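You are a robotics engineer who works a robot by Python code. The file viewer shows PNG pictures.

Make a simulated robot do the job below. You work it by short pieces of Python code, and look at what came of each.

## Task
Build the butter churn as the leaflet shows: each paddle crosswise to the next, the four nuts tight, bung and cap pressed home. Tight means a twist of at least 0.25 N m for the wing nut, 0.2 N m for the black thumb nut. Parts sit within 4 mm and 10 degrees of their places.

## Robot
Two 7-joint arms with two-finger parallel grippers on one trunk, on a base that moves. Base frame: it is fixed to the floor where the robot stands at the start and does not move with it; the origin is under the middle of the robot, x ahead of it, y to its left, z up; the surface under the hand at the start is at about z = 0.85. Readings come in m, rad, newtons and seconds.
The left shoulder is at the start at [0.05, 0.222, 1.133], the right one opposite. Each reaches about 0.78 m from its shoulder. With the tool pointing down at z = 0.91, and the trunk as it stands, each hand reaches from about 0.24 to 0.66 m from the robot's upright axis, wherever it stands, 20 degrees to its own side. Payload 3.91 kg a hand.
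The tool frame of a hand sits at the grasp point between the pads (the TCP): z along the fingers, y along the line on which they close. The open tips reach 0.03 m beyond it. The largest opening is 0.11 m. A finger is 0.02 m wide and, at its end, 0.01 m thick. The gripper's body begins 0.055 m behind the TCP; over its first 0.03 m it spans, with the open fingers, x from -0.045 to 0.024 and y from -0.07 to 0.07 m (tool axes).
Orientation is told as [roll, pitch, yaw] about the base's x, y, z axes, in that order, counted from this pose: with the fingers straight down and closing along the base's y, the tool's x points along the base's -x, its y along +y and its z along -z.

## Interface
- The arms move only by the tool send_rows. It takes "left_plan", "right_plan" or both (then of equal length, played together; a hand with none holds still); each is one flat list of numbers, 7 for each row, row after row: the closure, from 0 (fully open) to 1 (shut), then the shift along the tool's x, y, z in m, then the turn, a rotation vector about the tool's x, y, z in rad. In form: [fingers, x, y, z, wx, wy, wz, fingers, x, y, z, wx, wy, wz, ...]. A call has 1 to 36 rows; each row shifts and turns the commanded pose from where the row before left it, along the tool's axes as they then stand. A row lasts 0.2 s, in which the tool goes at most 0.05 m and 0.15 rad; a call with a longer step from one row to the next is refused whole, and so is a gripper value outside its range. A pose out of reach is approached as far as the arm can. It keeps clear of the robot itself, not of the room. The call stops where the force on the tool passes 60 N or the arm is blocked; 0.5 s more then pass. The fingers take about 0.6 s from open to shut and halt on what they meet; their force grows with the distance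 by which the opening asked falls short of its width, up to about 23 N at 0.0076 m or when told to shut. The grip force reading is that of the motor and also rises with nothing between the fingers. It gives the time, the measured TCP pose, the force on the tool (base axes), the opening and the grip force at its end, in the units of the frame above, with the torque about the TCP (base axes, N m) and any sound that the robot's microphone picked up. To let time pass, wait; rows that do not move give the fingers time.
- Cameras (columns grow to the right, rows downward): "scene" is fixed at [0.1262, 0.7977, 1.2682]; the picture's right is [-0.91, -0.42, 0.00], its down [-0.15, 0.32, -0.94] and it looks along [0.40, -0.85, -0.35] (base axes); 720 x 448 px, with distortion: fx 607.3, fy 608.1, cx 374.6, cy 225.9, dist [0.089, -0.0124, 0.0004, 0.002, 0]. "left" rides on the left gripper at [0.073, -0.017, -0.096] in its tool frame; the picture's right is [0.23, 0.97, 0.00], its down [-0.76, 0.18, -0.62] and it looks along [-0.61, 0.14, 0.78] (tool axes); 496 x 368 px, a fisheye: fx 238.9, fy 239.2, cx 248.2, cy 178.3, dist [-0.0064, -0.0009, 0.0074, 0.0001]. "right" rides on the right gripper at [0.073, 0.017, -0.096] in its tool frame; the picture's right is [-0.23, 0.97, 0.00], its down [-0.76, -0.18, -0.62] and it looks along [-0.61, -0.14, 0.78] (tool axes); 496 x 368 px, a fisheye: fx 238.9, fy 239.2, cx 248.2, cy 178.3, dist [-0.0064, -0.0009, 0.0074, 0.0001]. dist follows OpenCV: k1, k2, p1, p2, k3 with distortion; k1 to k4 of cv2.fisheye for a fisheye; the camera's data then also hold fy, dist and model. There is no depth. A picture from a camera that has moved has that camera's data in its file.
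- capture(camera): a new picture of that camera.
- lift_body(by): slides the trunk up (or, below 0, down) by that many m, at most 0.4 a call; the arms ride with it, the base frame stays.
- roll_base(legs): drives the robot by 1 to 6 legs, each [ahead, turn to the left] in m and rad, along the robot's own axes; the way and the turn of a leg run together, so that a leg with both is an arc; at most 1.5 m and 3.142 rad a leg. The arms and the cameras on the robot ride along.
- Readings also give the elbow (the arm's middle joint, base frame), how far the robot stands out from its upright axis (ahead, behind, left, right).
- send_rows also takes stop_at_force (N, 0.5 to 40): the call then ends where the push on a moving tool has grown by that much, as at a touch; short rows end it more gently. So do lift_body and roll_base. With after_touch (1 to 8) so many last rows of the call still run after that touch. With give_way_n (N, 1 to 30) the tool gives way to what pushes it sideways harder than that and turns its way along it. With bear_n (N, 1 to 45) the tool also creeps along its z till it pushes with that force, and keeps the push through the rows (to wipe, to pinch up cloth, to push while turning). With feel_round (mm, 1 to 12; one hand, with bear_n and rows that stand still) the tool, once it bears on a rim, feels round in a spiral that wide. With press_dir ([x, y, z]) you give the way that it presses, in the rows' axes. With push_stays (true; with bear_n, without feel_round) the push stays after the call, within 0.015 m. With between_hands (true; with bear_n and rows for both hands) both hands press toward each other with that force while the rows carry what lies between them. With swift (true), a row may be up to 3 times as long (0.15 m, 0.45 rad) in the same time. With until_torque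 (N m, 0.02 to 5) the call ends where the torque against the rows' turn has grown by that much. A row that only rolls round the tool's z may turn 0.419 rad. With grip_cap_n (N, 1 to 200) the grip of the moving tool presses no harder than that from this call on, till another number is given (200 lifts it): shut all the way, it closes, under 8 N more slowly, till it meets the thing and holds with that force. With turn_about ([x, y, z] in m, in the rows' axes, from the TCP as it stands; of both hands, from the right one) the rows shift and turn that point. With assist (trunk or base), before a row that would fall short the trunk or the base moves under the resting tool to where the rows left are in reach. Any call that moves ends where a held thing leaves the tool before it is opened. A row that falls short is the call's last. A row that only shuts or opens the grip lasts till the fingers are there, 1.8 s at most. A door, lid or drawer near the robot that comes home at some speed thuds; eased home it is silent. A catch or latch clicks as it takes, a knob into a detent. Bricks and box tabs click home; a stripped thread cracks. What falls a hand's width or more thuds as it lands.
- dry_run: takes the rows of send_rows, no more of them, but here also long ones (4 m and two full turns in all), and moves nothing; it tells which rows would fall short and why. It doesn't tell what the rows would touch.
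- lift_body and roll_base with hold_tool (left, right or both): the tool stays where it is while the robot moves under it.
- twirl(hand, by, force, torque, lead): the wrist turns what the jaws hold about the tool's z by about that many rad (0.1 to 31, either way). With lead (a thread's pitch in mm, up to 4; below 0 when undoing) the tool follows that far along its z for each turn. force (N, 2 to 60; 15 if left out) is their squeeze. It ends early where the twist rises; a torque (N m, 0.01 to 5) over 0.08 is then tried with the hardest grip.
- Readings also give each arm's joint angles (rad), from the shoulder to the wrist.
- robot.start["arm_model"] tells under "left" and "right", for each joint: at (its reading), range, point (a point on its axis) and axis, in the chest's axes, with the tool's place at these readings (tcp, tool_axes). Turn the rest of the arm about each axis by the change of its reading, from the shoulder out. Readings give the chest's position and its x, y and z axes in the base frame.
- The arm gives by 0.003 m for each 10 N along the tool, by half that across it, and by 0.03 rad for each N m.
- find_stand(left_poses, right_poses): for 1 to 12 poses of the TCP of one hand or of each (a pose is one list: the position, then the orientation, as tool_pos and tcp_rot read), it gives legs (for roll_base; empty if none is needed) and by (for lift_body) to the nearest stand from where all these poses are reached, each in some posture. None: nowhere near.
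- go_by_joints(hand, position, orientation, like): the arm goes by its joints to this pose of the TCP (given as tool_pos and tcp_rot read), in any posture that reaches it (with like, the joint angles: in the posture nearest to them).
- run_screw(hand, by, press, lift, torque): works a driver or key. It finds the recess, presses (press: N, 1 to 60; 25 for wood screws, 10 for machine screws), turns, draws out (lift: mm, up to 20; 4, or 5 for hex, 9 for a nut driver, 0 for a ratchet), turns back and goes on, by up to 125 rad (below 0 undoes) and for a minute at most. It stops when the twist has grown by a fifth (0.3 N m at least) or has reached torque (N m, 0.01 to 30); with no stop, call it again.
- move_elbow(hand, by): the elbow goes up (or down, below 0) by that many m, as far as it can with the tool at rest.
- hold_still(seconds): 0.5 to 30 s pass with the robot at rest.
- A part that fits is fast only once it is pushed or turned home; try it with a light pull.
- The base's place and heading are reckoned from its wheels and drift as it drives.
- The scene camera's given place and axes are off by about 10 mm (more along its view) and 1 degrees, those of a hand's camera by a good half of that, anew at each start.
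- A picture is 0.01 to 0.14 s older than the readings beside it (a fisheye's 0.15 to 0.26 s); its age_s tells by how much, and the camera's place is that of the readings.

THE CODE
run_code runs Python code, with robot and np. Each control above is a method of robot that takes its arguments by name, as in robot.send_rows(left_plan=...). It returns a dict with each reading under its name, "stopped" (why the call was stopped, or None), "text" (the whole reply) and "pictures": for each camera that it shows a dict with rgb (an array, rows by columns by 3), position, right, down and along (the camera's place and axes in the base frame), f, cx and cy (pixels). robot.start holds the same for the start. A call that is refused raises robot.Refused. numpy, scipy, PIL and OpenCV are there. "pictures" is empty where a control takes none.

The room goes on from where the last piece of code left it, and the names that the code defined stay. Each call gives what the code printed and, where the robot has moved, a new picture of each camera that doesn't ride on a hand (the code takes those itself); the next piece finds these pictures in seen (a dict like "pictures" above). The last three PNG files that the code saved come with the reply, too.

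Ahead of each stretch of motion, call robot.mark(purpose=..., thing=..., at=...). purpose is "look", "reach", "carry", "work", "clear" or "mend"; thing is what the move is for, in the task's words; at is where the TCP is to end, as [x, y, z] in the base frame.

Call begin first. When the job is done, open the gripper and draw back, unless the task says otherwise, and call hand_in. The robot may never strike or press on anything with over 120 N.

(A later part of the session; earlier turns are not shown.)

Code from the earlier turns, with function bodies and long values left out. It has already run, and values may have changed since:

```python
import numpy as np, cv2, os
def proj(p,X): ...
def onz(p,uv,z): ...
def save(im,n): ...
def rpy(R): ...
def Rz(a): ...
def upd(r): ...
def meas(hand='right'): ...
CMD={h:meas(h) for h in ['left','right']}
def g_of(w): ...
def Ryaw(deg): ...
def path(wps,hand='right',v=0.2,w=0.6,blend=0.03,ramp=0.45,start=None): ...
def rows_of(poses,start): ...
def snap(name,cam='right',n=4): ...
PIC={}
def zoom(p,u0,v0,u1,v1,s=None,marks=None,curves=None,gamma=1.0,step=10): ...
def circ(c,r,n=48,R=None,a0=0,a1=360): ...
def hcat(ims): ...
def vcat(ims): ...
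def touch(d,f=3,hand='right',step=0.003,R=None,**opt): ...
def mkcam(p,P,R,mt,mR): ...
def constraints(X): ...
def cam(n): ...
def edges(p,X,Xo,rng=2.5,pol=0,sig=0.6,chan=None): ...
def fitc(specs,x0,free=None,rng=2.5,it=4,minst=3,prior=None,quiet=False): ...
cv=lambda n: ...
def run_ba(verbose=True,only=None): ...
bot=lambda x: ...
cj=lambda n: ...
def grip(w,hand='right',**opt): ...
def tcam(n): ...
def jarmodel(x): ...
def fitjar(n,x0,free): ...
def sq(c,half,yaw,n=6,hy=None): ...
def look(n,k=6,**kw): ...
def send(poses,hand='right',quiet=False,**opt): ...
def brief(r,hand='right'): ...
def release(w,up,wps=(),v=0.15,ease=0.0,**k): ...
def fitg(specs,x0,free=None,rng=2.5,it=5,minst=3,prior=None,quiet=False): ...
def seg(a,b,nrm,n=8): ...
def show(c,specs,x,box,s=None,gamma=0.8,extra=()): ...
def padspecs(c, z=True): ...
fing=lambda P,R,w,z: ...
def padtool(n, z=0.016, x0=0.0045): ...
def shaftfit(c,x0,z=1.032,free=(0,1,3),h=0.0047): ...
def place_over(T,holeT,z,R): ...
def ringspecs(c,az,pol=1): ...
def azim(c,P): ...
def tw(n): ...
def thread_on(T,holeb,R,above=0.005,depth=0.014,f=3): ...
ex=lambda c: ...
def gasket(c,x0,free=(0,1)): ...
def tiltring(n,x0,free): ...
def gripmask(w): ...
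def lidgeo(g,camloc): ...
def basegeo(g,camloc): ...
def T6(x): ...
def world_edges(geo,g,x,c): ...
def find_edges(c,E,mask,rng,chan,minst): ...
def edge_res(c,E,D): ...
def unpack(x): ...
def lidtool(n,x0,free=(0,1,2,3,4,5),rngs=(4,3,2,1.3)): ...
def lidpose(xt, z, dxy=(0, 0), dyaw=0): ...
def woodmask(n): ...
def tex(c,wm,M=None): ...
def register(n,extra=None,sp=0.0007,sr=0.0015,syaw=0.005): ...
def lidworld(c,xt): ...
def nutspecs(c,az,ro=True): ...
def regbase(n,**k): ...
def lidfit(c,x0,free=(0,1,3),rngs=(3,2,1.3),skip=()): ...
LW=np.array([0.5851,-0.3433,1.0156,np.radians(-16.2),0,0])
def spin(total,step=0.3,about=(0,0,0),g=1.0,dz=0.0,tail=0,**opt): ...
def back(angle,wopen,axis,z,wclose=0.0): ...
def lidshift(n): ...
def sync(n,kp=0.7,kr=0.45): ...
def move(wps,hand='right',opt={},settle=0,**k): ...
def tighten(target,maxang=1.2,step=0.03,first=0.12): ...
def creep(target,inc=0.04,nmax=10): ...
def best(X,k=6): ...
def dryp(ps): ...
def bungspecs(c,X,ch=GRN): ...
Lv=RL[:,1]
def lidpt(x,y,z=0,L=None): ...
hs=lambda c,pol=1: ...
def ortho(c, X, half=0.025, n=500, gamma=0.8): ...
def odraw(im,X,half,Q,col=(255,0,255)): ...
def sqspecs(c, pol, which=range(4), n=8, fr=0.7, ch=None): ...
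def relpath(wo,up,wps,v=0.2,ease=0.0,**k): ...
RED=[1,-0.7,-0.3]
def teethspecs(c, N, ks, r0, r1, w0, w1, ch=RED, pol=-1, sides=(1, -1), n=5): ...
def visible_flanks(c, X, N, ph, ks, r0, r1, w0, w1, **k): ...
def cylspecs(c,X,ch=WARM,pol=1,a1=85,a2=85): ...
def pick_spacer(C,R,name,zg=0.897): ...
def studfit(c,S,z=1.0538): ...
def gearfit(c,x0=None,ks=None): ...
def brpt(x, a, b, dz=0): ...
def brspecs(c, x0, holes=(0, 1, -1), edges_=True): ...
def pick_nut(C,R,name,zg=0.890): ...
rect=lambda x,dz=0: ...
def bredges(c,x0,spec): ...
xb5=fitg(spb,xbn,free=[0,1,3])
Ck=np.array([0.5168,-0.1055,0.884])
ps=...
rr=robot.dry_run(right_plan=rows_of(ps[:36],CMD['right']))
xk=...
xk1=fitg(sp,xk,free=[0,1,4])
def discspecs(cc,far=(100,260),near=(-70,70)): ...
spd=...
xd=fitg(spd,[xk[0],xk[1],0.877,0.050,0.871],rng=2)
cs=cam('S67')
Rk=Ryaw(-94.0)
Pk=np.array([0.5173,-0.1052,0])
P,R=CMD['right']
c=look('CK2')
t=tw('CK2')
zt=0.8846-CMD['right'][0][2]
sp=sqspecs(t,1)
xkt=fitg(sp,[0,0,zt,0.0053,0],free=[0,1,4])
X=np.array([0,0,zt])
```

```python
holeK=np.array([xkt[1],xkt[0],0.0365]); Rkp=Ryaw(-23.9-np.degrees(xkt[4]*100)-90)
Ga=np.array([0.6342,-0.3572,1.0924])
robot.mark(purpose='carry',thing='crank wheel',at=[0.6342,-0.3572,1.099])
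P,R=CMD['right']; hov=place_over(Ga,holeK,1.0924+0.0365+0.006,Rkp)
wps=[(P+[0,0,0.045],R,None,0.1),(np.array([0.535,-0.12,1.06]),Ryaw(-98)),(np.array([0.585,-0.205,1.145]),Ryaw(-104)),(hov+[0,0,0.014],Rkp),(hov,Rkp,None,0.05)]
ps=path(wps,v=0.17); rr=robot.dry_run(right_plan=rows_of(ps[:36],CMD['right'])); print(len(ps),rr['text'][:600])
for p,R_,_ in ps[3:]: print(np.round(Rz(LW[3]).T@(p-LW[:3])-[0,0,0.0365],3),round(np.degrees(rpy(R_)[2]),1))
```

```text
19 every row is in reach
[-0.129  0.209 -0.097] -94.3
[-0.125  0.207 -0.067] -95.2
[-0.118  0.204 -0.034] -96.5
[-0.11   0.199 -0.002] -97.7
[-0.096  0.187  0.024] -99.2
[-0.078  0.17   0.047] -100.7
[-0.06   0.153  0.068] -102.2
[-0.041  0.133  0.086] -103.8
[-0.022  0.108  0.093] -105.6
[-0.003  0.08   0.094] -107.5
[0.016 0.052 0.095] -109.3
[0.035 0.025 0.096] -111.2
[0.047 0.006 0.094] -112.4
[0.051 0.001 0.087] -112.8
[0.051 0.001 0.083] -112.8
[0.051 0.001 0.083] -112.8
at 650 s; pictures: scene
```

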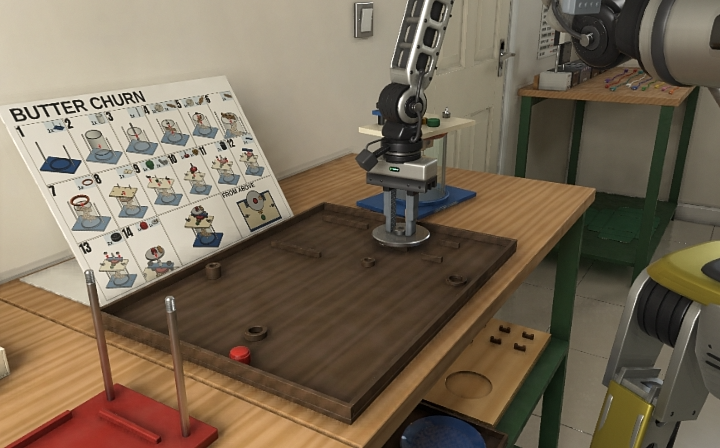

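```python
r=send(ps+[ps[-1]]*2)
c=look('CK3'); t=tw('CK3'); snap('S68','scene',8)
xkt3=fitg(sqspecs(t,1),xkt,free=[0,1,4]); print('yaw',np.degrees(xkt3[4]*100))
save(zoom(c,110,0,350,230,s=4.3,gamma=0.8,curves=[proj(c,rect(xb5)),proj(c,circ([0.6493,-0.3064,1.0565],0.013,24)),proj(c,circ(lidpt(-0.0358,0.0004,0.0115),0.013,24)),proj(c,circ([0.6098,-0.2567,1.026],0.008,24))]),'a.png'); save(zoom(cam('S68'),350,45,450,135,s=9,gamma=0.9),'b.png'); print(CMD['right'][0])
```

```text
t 653.8 pos [0.6355, -0.3565, 1.1369] rpy [  -0.2    0.2 -112.8] F [0.2, 0.4, -1.2] T [0.01, 0.01, 0.01] w 0.0272 gf 23.1 q [ 0.72  2.26 -1.29  1.13 -0.93  1.44 -1.28]    meas-cmd mm [1.2 0.3 2. ] deg [0.3  0.12 0.01]
fit [-0.     -0.0005 -0.0215  0.0053  0.    ] n 25 med px 0.13
yaw 0.14306144250446828
[ 0.6347 -0.3567  1.1357]
at 654 s; pictures: scene, a.png, b.png
```

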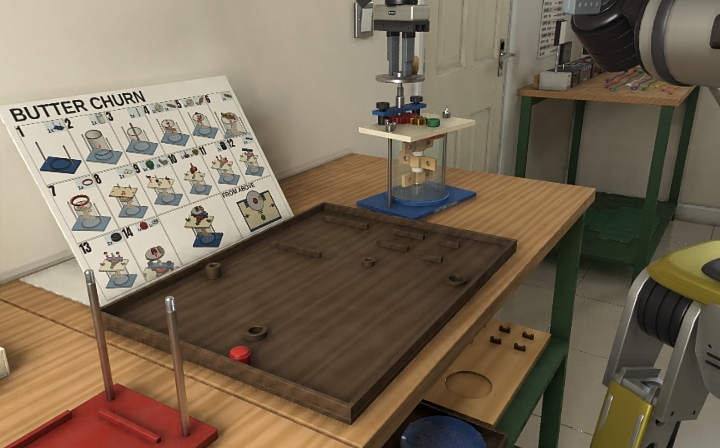

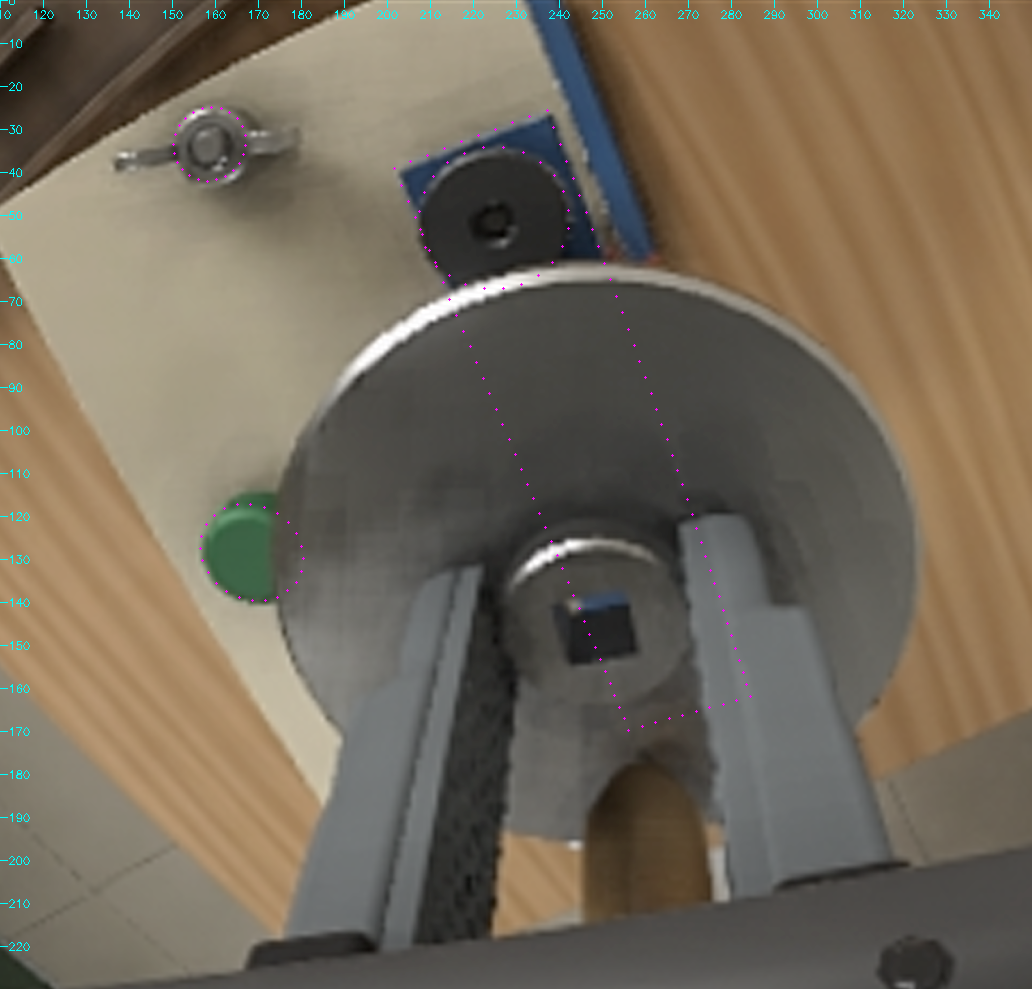

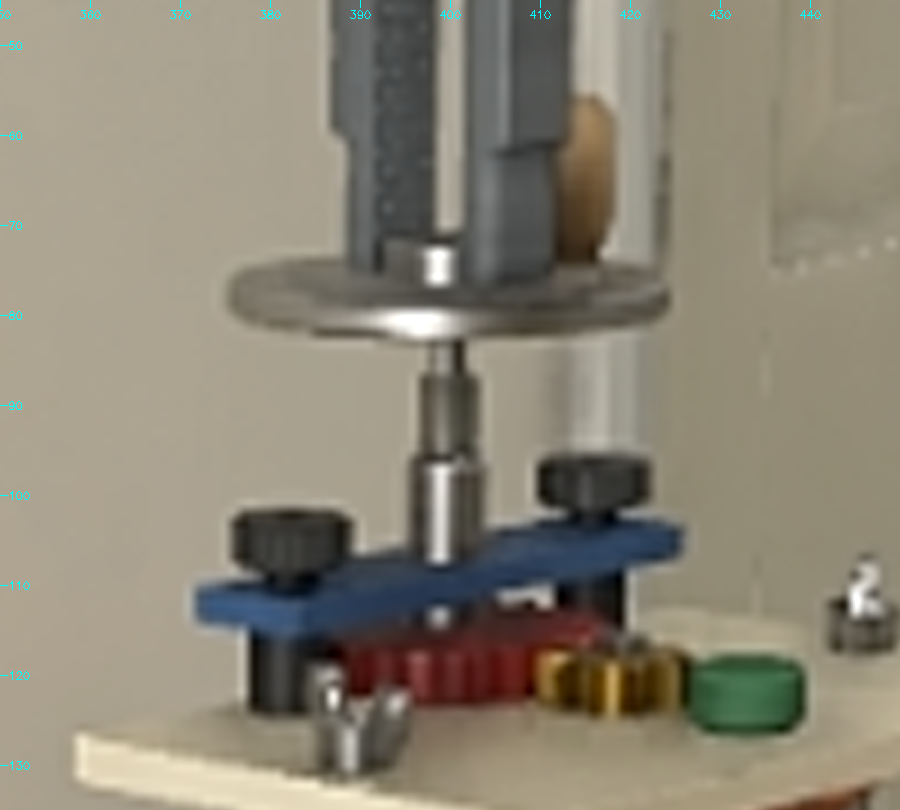

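```python
P,R=CMD['right']; P2=P+[-0.0003,-0.0004,0]; R2=Ryaw(-113.3)
ps=[(P2+[0,0,-z],R2,1.0) for z in np.linspace(0.004,0.040,10)]
r=send(ps,stop_at_force=5)
print('crank bottom z',meas()[0][2]-0.0365)
c=look('CK4'); t=tw('CK4'); snap('S69','scene',8)
save(hcat([zoom(c,200,105,300,195,s=6,gamma=0.7),zoom(cam('S69'),365,60,435,120,s=9,gamma=0.9)]),'a.png')
```

```text
t 656.3 pos [0.6347, -0.3571, 1.1049] rpy [   0.2   -0.1 -113.3] F [0.4, -0.2, -1.7] T [-0.01, 0.0, -0.01] w 0.0272 gf 22.9 q [ 0.75  2.24 -1.36  1.18 -0.94  1.35 -1.26]
   >> stopped in row 10 (right hand): touch    meas-cmd mm [0.1 0.  0. ] deg [-0.14 -0.19  0.03]
crank bottom z 1.0684
at 656 s; pictures: scene, a.png
```

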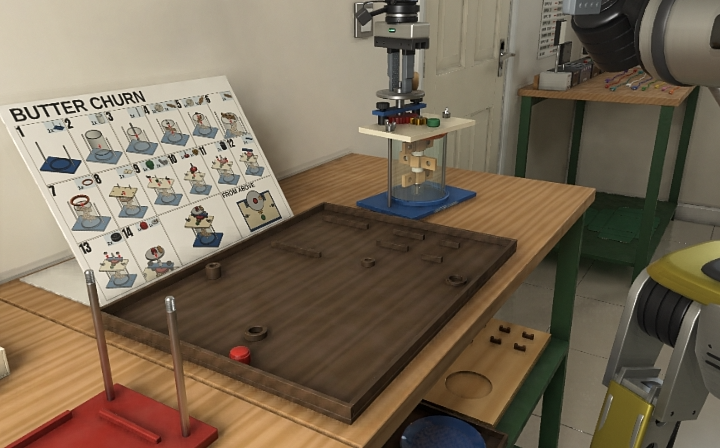

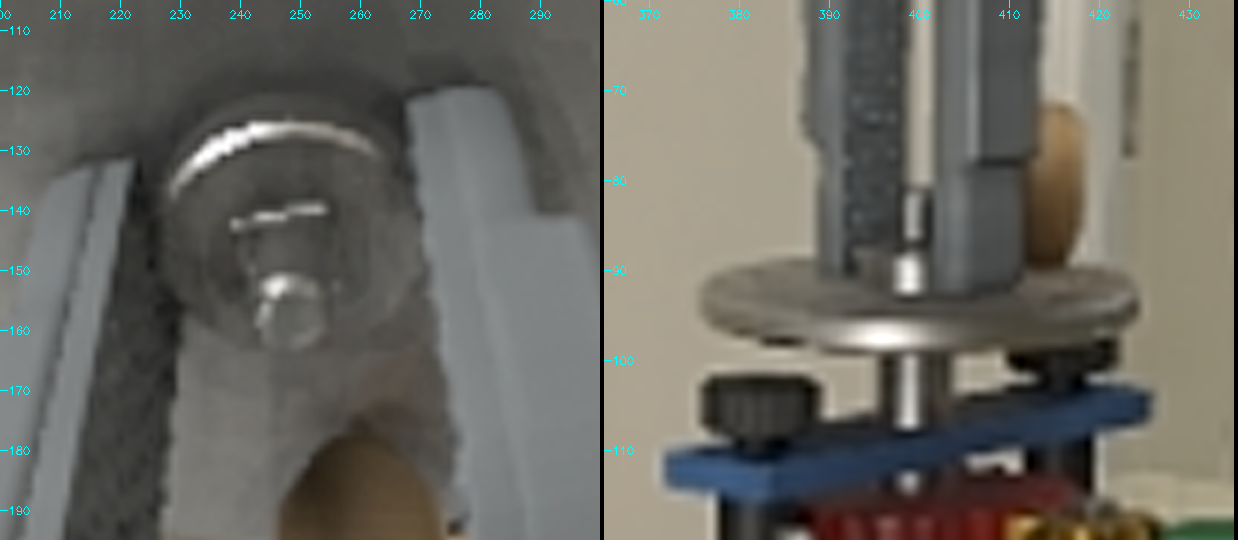

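```python
Cp=np.array([0.5348,0.313,0.870])
cs=cam('S69')
ims=[odraw(ortho(cam(n),Cp,half=0.035,n=400,gamma=0.7),Cp,0.035,circ(Cp,0.0125)) for n in['Q2','Z7','TM1']]
b=zoom(cs,220,335,262,377,s=14,gamma=0.7,step=5,curves=[proj(cs,[[Cp[0],Cp[1],z] for z in np.arange(0.856,0.88,0.002)])])
uv=proj(cam('Z7'),Cp)[0]; d=zoom(cam('Z7'),uv[0]-30,uv[1]-30,uv[0]+30,uv[1]+30,s=9.8,gamma=0.7)
save(vcat([hcat(ims),hcat([b,d])]),'a.png')
```

```text
at 656 s; pictures: a.png
```

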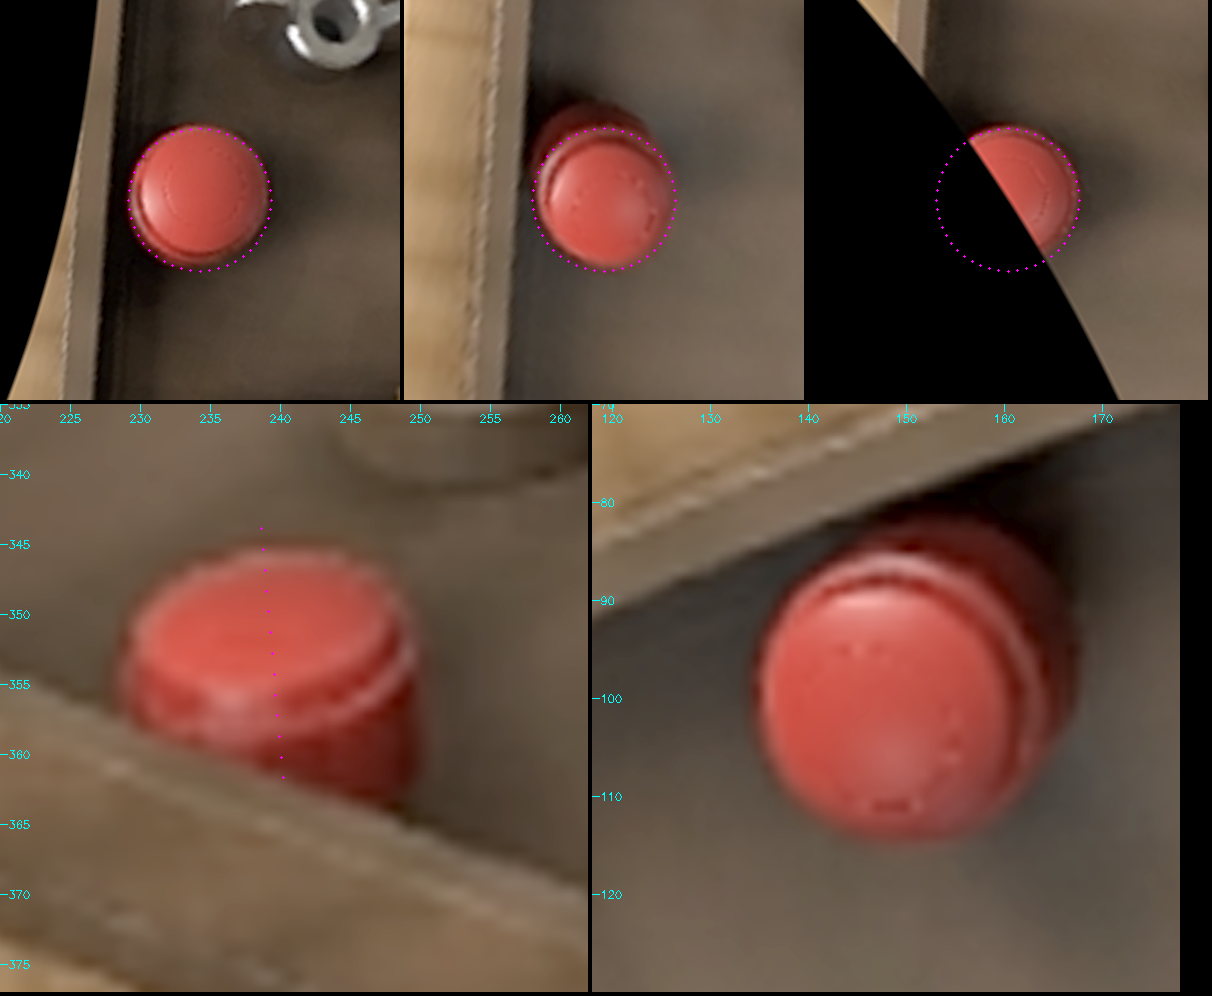

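```python
Cp=np.array([0.5349,0.3130,0.870])
robot.mark(purpose='reach',thing='red cap',at=[0.5349,0.313,0.89])
ps=relpath(0.042,0.032,[(lidpt(0.04,0.08,0.125),Ryaw(-111),None,0.18),(np.array([0.56,0.2,1.01]),Ryaw(-98)),(Cp+[0,-0.002,0.078],Ryaw(-94.2)),(Cp+[0,-0.002,0.054],Ryaw(-94.2),0.042,0.1)],v=0.23,ease=-0.0012)
rr=robot.dry_run(right_plan=rows_of(ps[:36],CMD['right'])); print(len(ps),rr['text'][:600])
if 'every row is in reach' in rr['text']:
    r=send(ps+[ps[-1]]*2)
    c=look('CP1'); snap('S70','scene',8)
    sp=cylspecs(c,Cp,ch=RED,pol=-1,a2=85)
    xcp=fitg(sp,[Cp[0],Cp[1],0.869,0.012,0.858],free=[0,1,3],minst=1,rng=3.5)
    Xq=np.array([xcp[0],xcp[1],0.869]); Pq=np.array([xcp[0],xcp[1],0.89])
    save(hcat([show(c,sp,xcp,(215,85,285,155),s=9,gamma=0.6),odraw(ortho(c,Xq,half=0.04,n=630,gamma=0.6),Xq,0.04,fing(Pq,Ryaw(-94.2),0.036,0.869),(0,255,0))]),'a.png')
    save(zoom(cam('S70'),350,55,480,145,s=8,gamma=0.9),'b.png')
```

```text
24 every row is in reach
t 662.5 pos [0.5346, 0.3116, 0.9231] rpy [  0.1  -0.1 -94.2] F [0.6, 0.0, 0.5] T [0.0, 0.0, -0.01] w 0.0423 gf 0.0 q [ 1.17  0.6  -1.19  1.1  -1.93  1.55 -0.08]    meas-cmd mm [-0.3  0.6 -0.9] deg [-0.12 -0.05  0.01]
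fit [0.5353 0.3096 0.869  0.0101 0.858 ] n 39 med px 0.19
at 663 s; pictures: scene, a.png, b.png
```

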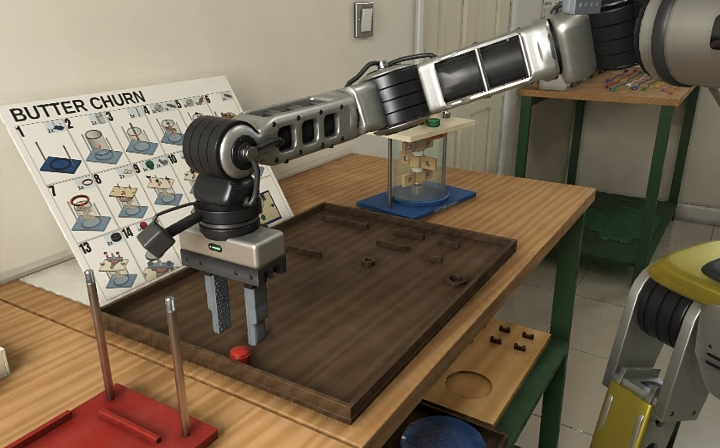

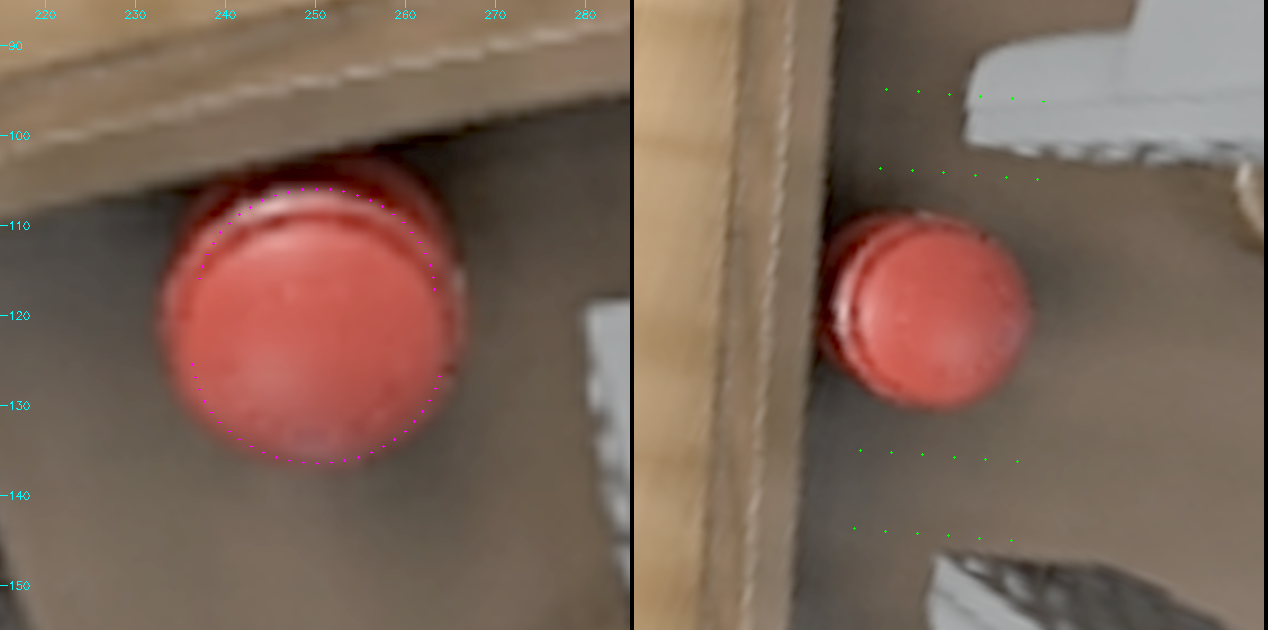

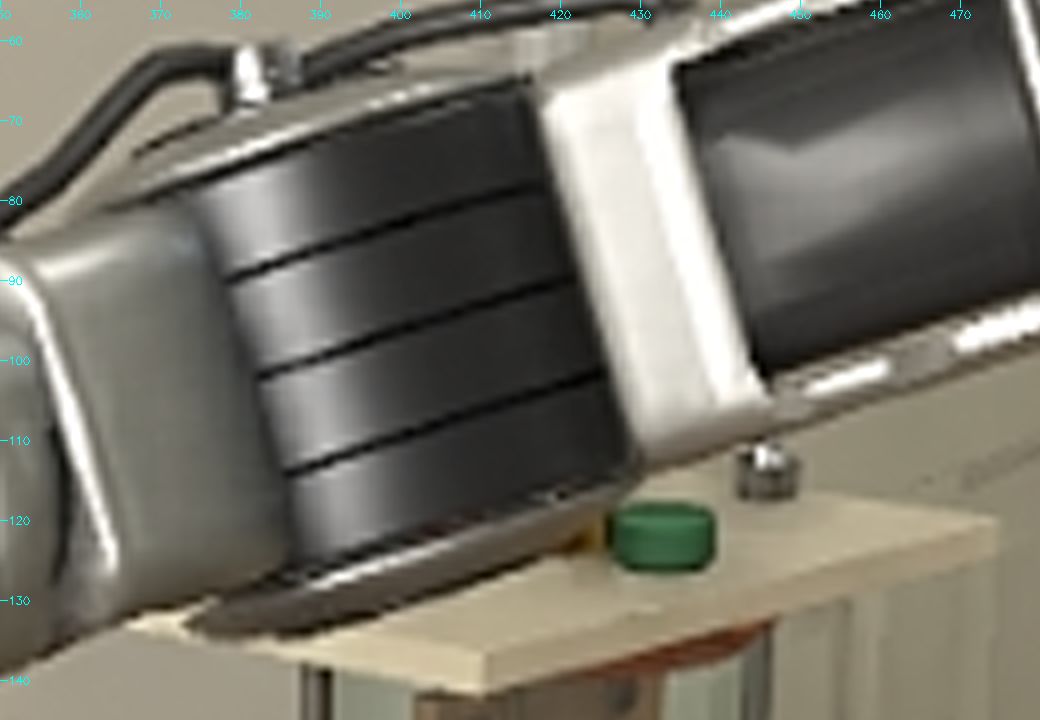

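```python
def capspecs(cc,X,dz0):
    az=azim(cc,X)
    return [(cc,lambda x,dr:circ([x[0],x[1],x[2]],x[3]+dr,10,None,az+70,az+125),-1,RED),(cc,lambda x,dr:circ([x[0],x[1],x[2]],x[3]+dr,10,None,az+235,az+290),-1,RED),(cc,lambda x,dr:circ([x[0],x[1],x[2]],x[3]-0.0003+dr,16,None,az-55,az+55),-1,[0,1,1])]
sp=capspecs(c,Cp,0); xcp=fitg(sp,[0.5357,0.3122,0.8675,0.012],free=[0,1,3],rng=2,minst=1)
xc2=fitg(sp+capspecs(cam('Z7'),Cp,0)+capspecs(cam('Q2'),Cp,0)[:2],xcp,rng=2,minst=1)
save(show(c,sp,xcp,(225,92,275,142),s=12,gamma=0.6),'b.png')
if abs(xcp[1]-0.3125)<0.002:
    Rc=Ryaw(-94.2); Pc=np.array([xcp[0],xcp[1]-0.0003,0])
    move([(Pc+[0,0,0.903],Rc,0.036)],v=0.07,ramp=0.3)
    r=touch([0,0,-0.012],f=3,step=0.004)
    if not r['stopped']:
        grip(0.0); P,R=CMD['right']; send([(P,R,1.0)])
        c=look('CP2'); t=tw('CP2'); z=CMD['right'][0][2]; X=np.array([0,0,xcp[2]-z])
        spt=capspecs(t,X,0)[2:]+[(t,lambda x,dr:circ([x[0],x[1],x[2]+0.0025],0.0108+dr,14,None,225,315),-1,RED)]
        xct=fitg(spt,[0,0,X[2],xcp[3]],free=[0,1],rng=2.5,minst=1)
        save(show(t,spt,xct,(210,110,290,180),s=9,gamma=0.6,extra=[circ([xct[0],xct[1],0.857-z],0.012,24,None,30,150)]),'a.png')
```

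```text
fit [0.5356 0.3117 0.8675 0.0119] n 31 med px 0.18
fit [0.5361 0.3128 0.8701 0.0119] n 88 med px 0.11
t 663.7 pos [0.5355, 0.3131, 0.9024] rpy [  0.1   0.  -94.2] F [0.4, 0.0, -0.2] T [0.01, -0.02, 0.05] w 0.0359 gf 0.1 q [ 1.14  0.58 -1.2   1.06 -1.94  1.51 -0.1 ]    meas-cmd mm [-0.1  1.7 -0.6] deg [-0.   -0.06  0.01]
t 664.7 pos [0.5347, 0.3124, 0.8887] rpy [  0.1  -0.1 -94.2] F [-0.5, -0.4, -0.6] T [0.01, -0.03, -0.02] w 0.0359 gf 0.0 q [ 1.13  0.57 -1.2   1.04 -1.95  1.48 -0.11]    meas-cmd mm [-0.9  1.  -2.3] deg [-0.12 -0.05  0.01]
t 665.3 pos [0.5355, 0.3113, 0.8911] rpy [  0.1  -0.1 -94.2] F [-0.2, -0.6, -0.8] T [-0.01, 0.02, 0.0] w 0.0227 gf 22.9 q [ 1.13  0.58 -1.2   1.04 -1.95  1.48 -0.1 ]    meas-cmd mm [-0.1 -0.1  0.1] deg [-0.12 -0.05  0.01]
t 665.6 pos [0.5356, 0.3113, 0.8911] rpy [  0.1  -0.1 -94.2] F [0.1, 0.5, 0.5] T [0.0, 0.01, 0.02] w 0.0227 gf 23.2 q [ 1.13  0.58 -1.2   1.04 -1.95  1.48 -0.1 ]    meas-cmd mm [-0.  -0.1  0.1] deg [-0.12 -0.05  0.01]
fit [-0.0003  0.0003 -0.0233  0.0119] n 27 med px 0.38
at 666 s; pictures: scene, b.png, a.png
```

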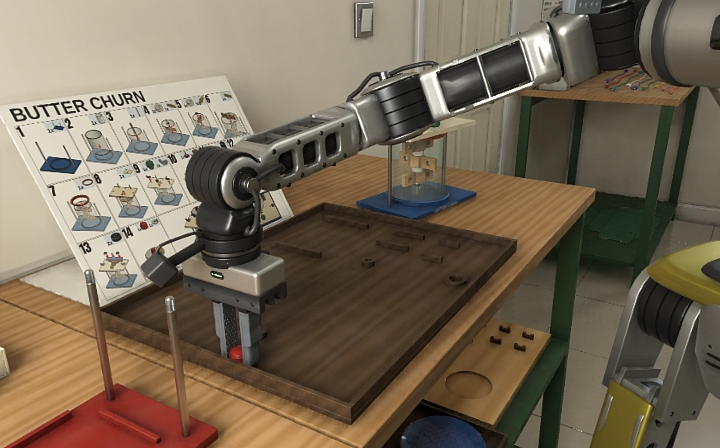

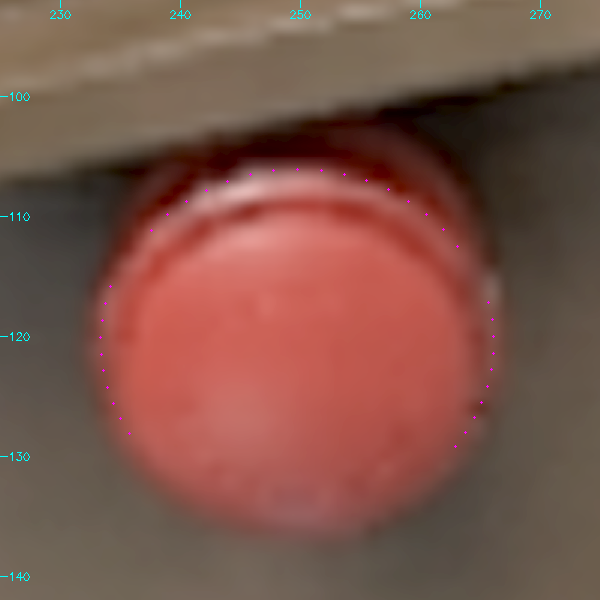

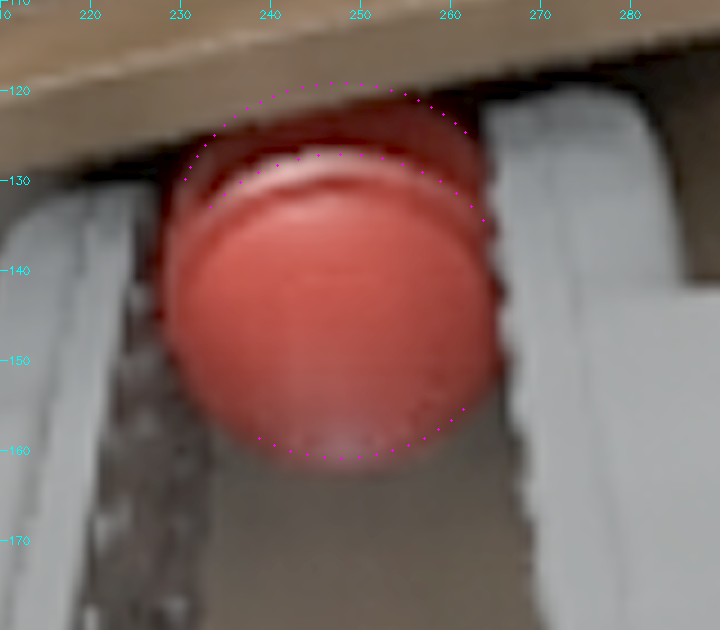

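```python
hbC=CMD['right'][0][2]-0.8568; print(hbC)
robot.mark(purpose='carry',thing='red cap',at=[0.6342,-0.3572,1.118])
P,R=CMD['right']; Rcp=Ryaw(-113.5); ty=Rcp[:,1]
hov=Ga-ty*0.031+[0,0,hbC+0.007]
wps=[(P+[0,-0.001,0.04],R,None,0.12),(np.array([0.545,0.22,1.02]),Ryaw(-97)),(lidpt(0.0,0.2,0.13),Ryaw(-108)),(hov+Lv*0.03+[0,0,0.008],Ryaw(-112.5)),(hov,Rcp,None,0.08)]
ps=path(wps,v=0.23); rr=robot.dry_run(right_plan=rows_of(ps[:36],CMD['right'])); print(len(ps),rr['text'][:600])
if 'every row is in reach' in rr['text']:
    r=send(ps+[ps[-1]]*2)
    c=look('CP3'); t=tw('CP3'); snap('S71','scene',8)
    spt=[(t,lambda x,dr:circ([x[0],x[1],-hbC+0.0004],x[3]+dr,20,None,25,150),-1,RED)]
    xcb=fitg(spt,[0,0.001,0,0.0119],free=[1],rng=2.5,minst=1)
    save(zoom(c,205,85,335,185,s=8,gamma=0.8,curves=[proj(t,spt[0][1](xcb,0)),proj(c,circ(Ga,0.0035,16)),proj(c,circ(Ga-[0,0,0.0095],0.013,32))]),'a.png')
    save(zoom(cam('S71'),365,50,445,125,s=10,gamma=0.9),'b.png')
```

```text
0.034031137996129446
22 every row is in reach
t 670.5 pos [0.6047, -0.3458, 1.132] rpy [  -0.2    0.  -113.5] F [-0.3, 0.2, -0.5] T [0.01, 0.01, -0.01] w 0.0227 gf 22.3 q [ 1.24  2.26 -1.22  1.33 -1.38  1.7  -1.06]    meas-cmd mm [-1.1 -1.  -1.4] deg [ 0.07  0.16 -0.  ]
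fit [0.     0.0002 0.     0.0119] n 20 med px 0.39
at 671 s; pictures: scene, a.png, b.png
```

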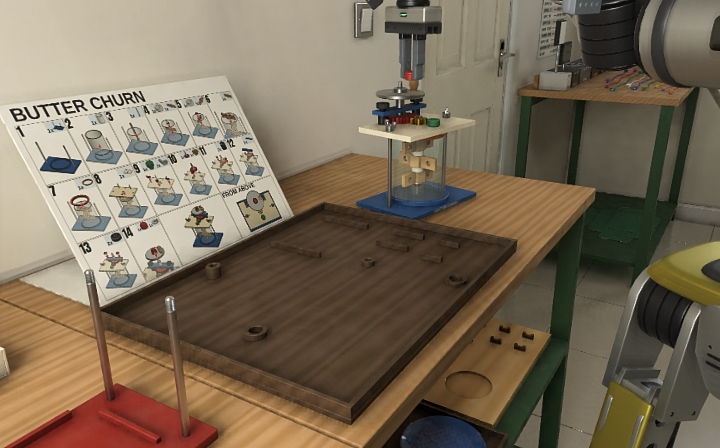

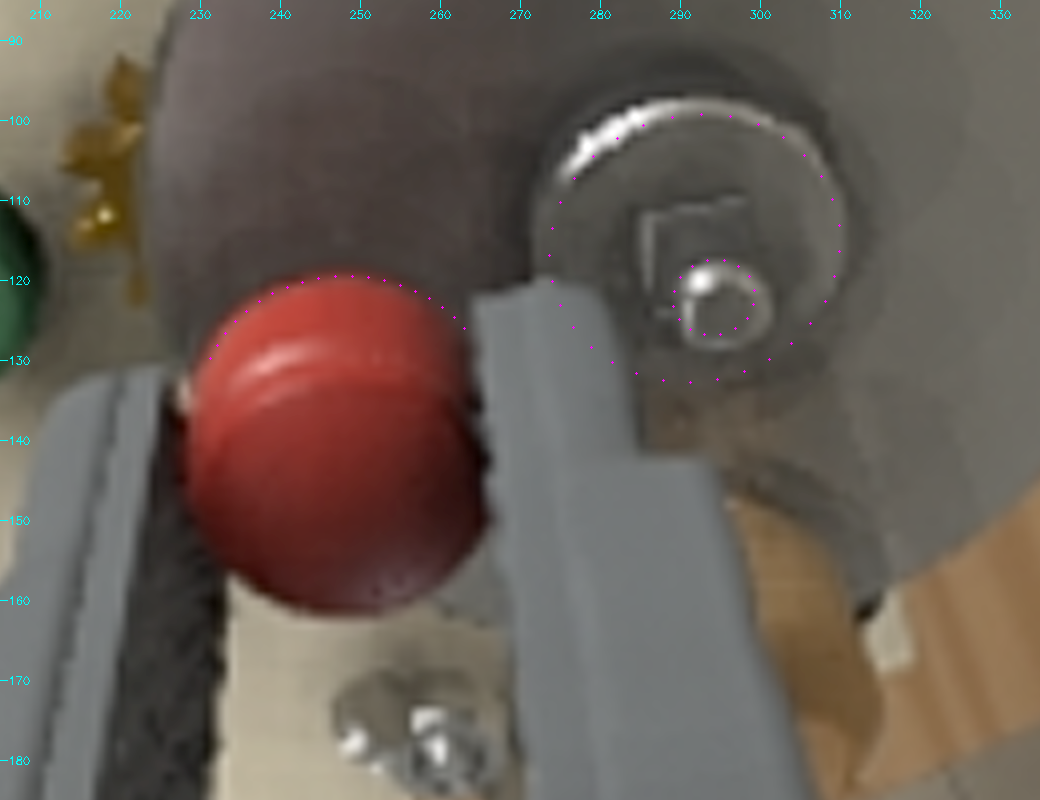

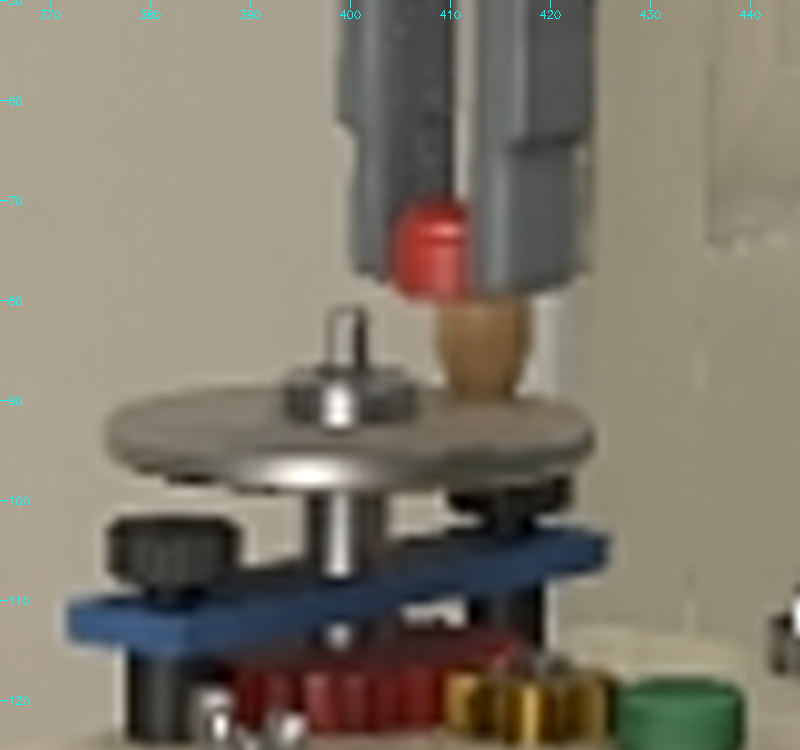

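```python
az=azim(c,Ga)
for zt_ in(1.0935,1.0945):
    sp=[(c,lambda x,dr:circ(x[:3],x[3]+dr,30,None,az+60,az+300),-1,[1,1,1])]
    p0=onz(c,[[295.7,123.3]],zt_); xq=fitg(sp,[p0[0],p0[1],zt_,0.004],free=[0,1,3],rng=1.5,minst=2)
sph=[(c,lambda x,dr:circ(x[:3],x[3]+dr,30,None,az-110,az+70),-1,[1,1,1])]
xh=fitg(sph,[0.6345,-0.357,1.0825,0.014],free=[0,1,3],rng=1.5,minst=2)
save(zoom(c,265,90,320,140,s=16,gamma=0.7,curves=[proj(c,sp[0][1](xq,0)),proj(c,sph[0][1](xh,0))]),'a.png'); print(CMD['right'][0])
```

```text
fit [ 0.6345 -0.3582  1.0935  0.0039] n 30 med px 0.1
fit [ 0.6347 -0.3577  1.0945  0.0038] n 30 med px 0.11
fit [ 0.6339 -0.3568  1.0825  0.0141] n 30 med px 0.1
[ 0.6051 -0.3451  1.1327]
at 671 s; pictures: a.png
```

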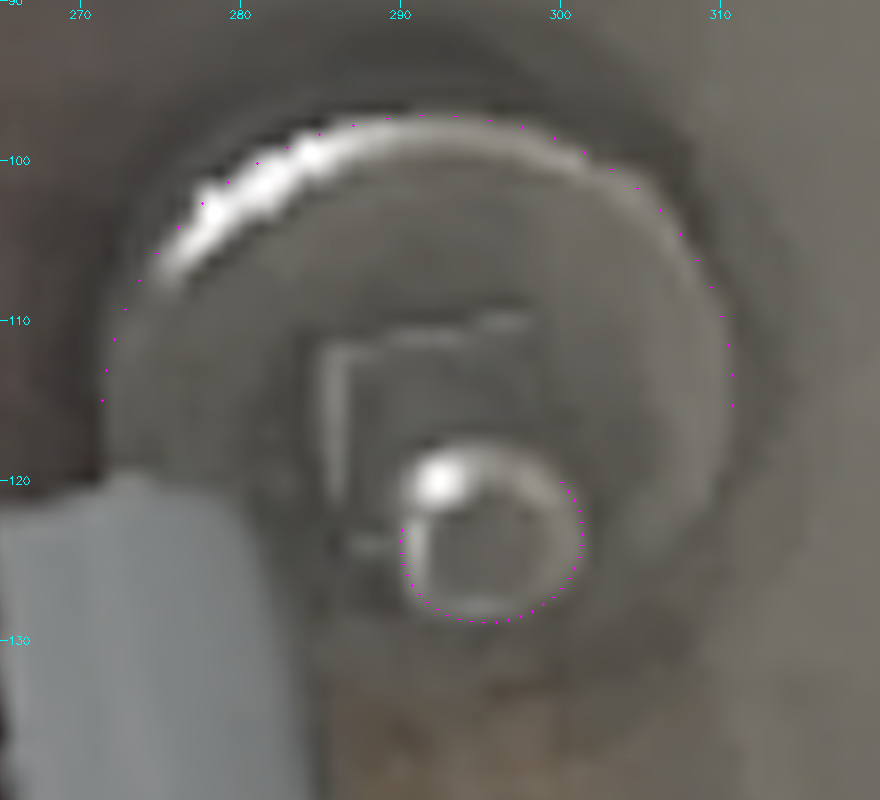

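```python
Tp=np.array([0.6344,-0.3575,1.095]); holeC=np.array([0.0009,-0.0002,0.033])
r=thread_on(Tp,holeC,Rcp,above=0.0035,depth=0.015,f=3)
print('cap bottom z',meas()[0][2]-0.033)
c=look('CP4'); t=tw('CP4'); snap('S72','scene',8)
save(hcat([zoom(c,200,90,300,180,s=6,gamma=0.7),zoom(cam('S72'),375,60,430,110,s=10.8,gamma=0.9)]),'a.png')
```

```text
t 671.9 pos [0.6355, -0.3578, 1.1316] rpy [  -0.2    0.  -113.5] F [0.6, 1.2, -0.4] T [0.0, -0.01, -0.03] w 0.0227 gf 22.9 q [ 1.18  2.16 -1.2   1.13 -1.4   1.7  -1.16]    meas-cmd mm [1.3 0.6 0.1] deg [ 0.07  0.16 -0.  ]
t 673.3 pos [0.6332, -0.3586, 1.1242] rpy [  -0.2    0.  -113.5] F [-1.3, -0.1, 0.4] T [0.01, 0.02, -0.02] w 0.0227 gf 23.0 q [ 1.2   2.16 -1.22  1.14 -1.4   1.69 -1.16]
   >> stopped in row 4 (right hand): touch    meas-cmd mm [-0.5 -0.1  0. ] deg [ 0.07  0.16 -0.  ]
cap bottom z 1.0912000000000002
at 673 s; pictures: scene, a.png
```

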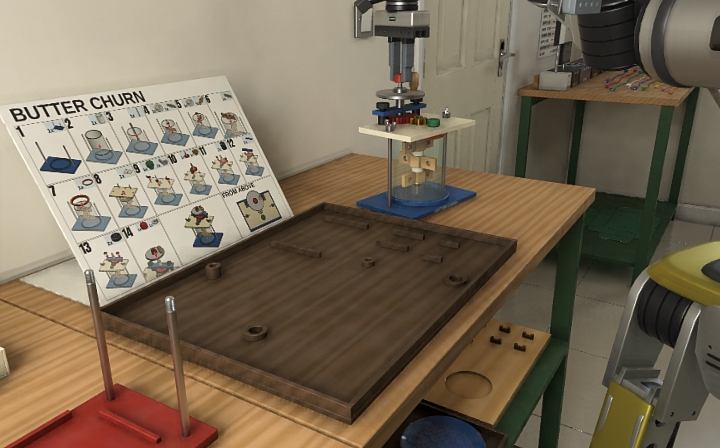

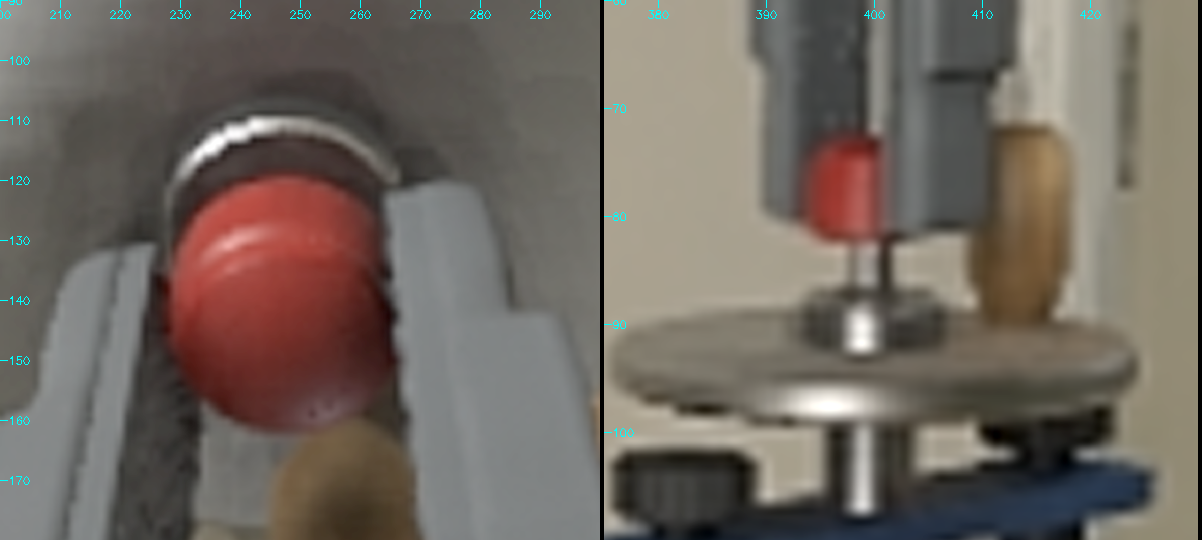

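```python
az=azim(c,Ga)
sph=[(c,lambda x,dr:circ(x[:3],x[3]+dr,30,None,az-80,az+75),-1,[1,1,1])]
xh4=fitg(sph,[0.6339,-0.3568,1.0825,0.0141],free=[0,1],rng=2,minst=2)
P,R=CMD['right']; pin=xh4[:2]+(np.array([0.6346,-0.3576])-xh[:2])
print('hub in tool frame',(R.T@(np.r_[xh4[:2],P[2]]-P))[:2],'pin',(R.T@(np.r_[pin,P[2]]-P))[:2])
for hb_ in(0.030,0.0315,0.033):
    spt=[(t,lambda x,dr:circ([x[0],x[1],-hb_+0.0004],x[3]+dr,20,None,25,150),-1,RED)]
    print(hb_,end=' '); xcb=fitg(spt,[0,0.001,0,0.0119],free=[0,1],rng=2.5,minst=1)
# scene: horizontal centres
def hcentre(p,v0,v1,u0,u1,ch):
    im=p['rgb'].astype(float)[v0:v1,u0:u1].mean(0)@np.array(ch,float); return np.round(im,0)
print(hcentre(PIC['S72'],76,81,388,408,RED)); print(hcentre(PIC['S72'],83,86,392,408,[1,1,1]))
```

```text
fit [ 0.6338 -0.3568  1.0825  0.0141] n 29 med px 0.11
hub in tool frame [ 0.0016 -0.0004] pin [0.0012 0.0005]
0.03 fit [-0.0001  0.002   0.      0.0119] n 20 med px 0.1
0.0315 fit [-0.0002  0.0013  0.      0.0119] n 20 med px 0.09
0.033 fit [-0.0004  0.0007  0.      0.0119] n 20 med px 0.1
[ 13.  11.   6.   2.   6.  22.  53.  84. 100. 100.  93.  83.  62.  30.   6.  -1.  -2.  -3.  -2.  -2.]
[443. 443. 444. 447. 451. 459. 327. 430. 370. 120. 386. 460. 445. 441. 435. 439.]
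at 673 s; pictures: none, as the robot has not moved
```

```python
robot.mark(purpose='work',thing='red cap',at=[0.634,-0.3585,1.114])
P,R=CMD['right']; print(P)
r=send([(P+[0,0,-0.002*k],R,1.0) for k in range(1,9)]+[(P+[0,0,-0.016],R,1.0)]*2,stop_at_force=25)
print('cap bottom z',meas()[0][2]-0.033)
snap('CP5',n=4); t=tw('CP5'); snap('S73','scene',8)
save(hcat([zoom(t,200,90,300,180,s=6,gamma=0.7),zoom(cam('S73'),375,60,430,110,s=10.8,gamma=0.9)]),'a.png')
```

```text
[ 0.6336 -0.3585  1.1246]
t 675.4 pos [0.634, -0.3566, 1.1158] rpy [   0.4    0.2 -113.7] F [2.6, -1.3, 15.3] T [-0.01, -0.04, -0.05] w 0.0226 gf 22.7 q [ 1.22  2.17 -1.26  1.16 -1.39  1.66 -1.15]
   >> heard: snap    meas-cmd mm [0.4 1.9 7.2] deg [-0.01 -0.51 -0.25]
cap bottom z 1.0828
at 675 s; pictures: scene, a.png
```

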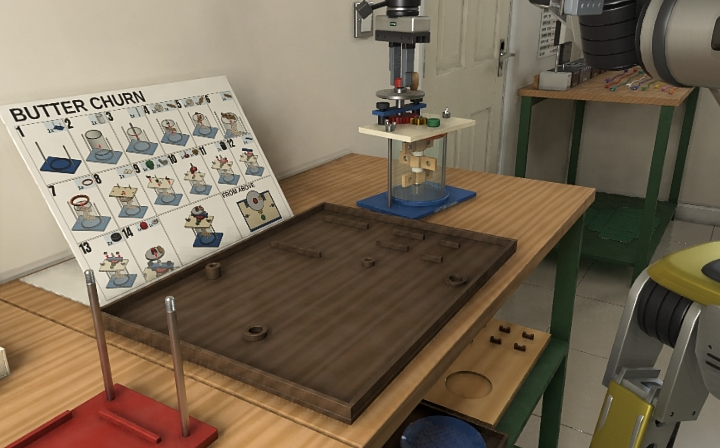

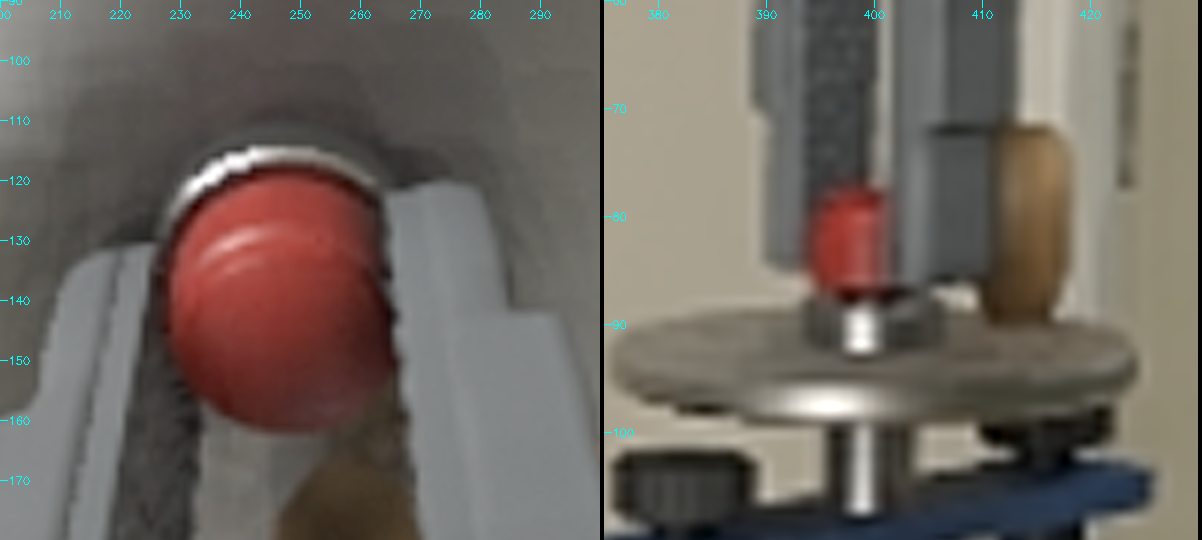

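```python
P,R=CMD['right']
r=send([(P+[0,0,-0.0025],R,1.0)]*2)
z0=meas()[0][2]; xy=P[:2]+[0.0002,0.0008]
r=send([(np.r_[xy,z0-0.004],R,1.0),(np.r_[xy,z0+0.000],R,1.0),(np.r_[xy,z0+0.0018],R,1.0),(np.r_[xy,z0+0.0018],R,1.0)])
snap('S74','scene',8)
save(hcat([zoom(cam('S73'),375,60,430,110,s=10.8,gamma=0.9),zoom(cam('S74'),375,60,430,110,s=10.8,gamma=0.9)]),'a.png')
```

```text
t 675.9 pos [0.6346, -0.3588, 1.1143] rpy [   0.3    0.2 -113.6] F [2.5, -1.2, 17.3] T [0.01, -0.03, -0.06] w 0.0227 gf 22.6 q [ 1.22  2.17 -1.26  1.16 -1.39  1.65 -1.15]    meas-cmd mm [ 1.  -0.3  8.2] deg [ 0.01 -0.46 -0.13]
t 676.8 pos [0.6353, -0.3582, 1.1137] rpy [  -0.1   -0.2 -113.5] F [-0.8, -2.0, -4.5] T [-0.07, -0.04, 0.04] w 0.0223 gf 22.6 q [ 1.2   2.16 -1.25  1.16 -1.39  1.66 -1.15]    meas-cmd mm [ 1.5 -0.5 -2.4] deg [-0.22  0.14 -0.02]
at 677 s; pictures: scene, a.png
```

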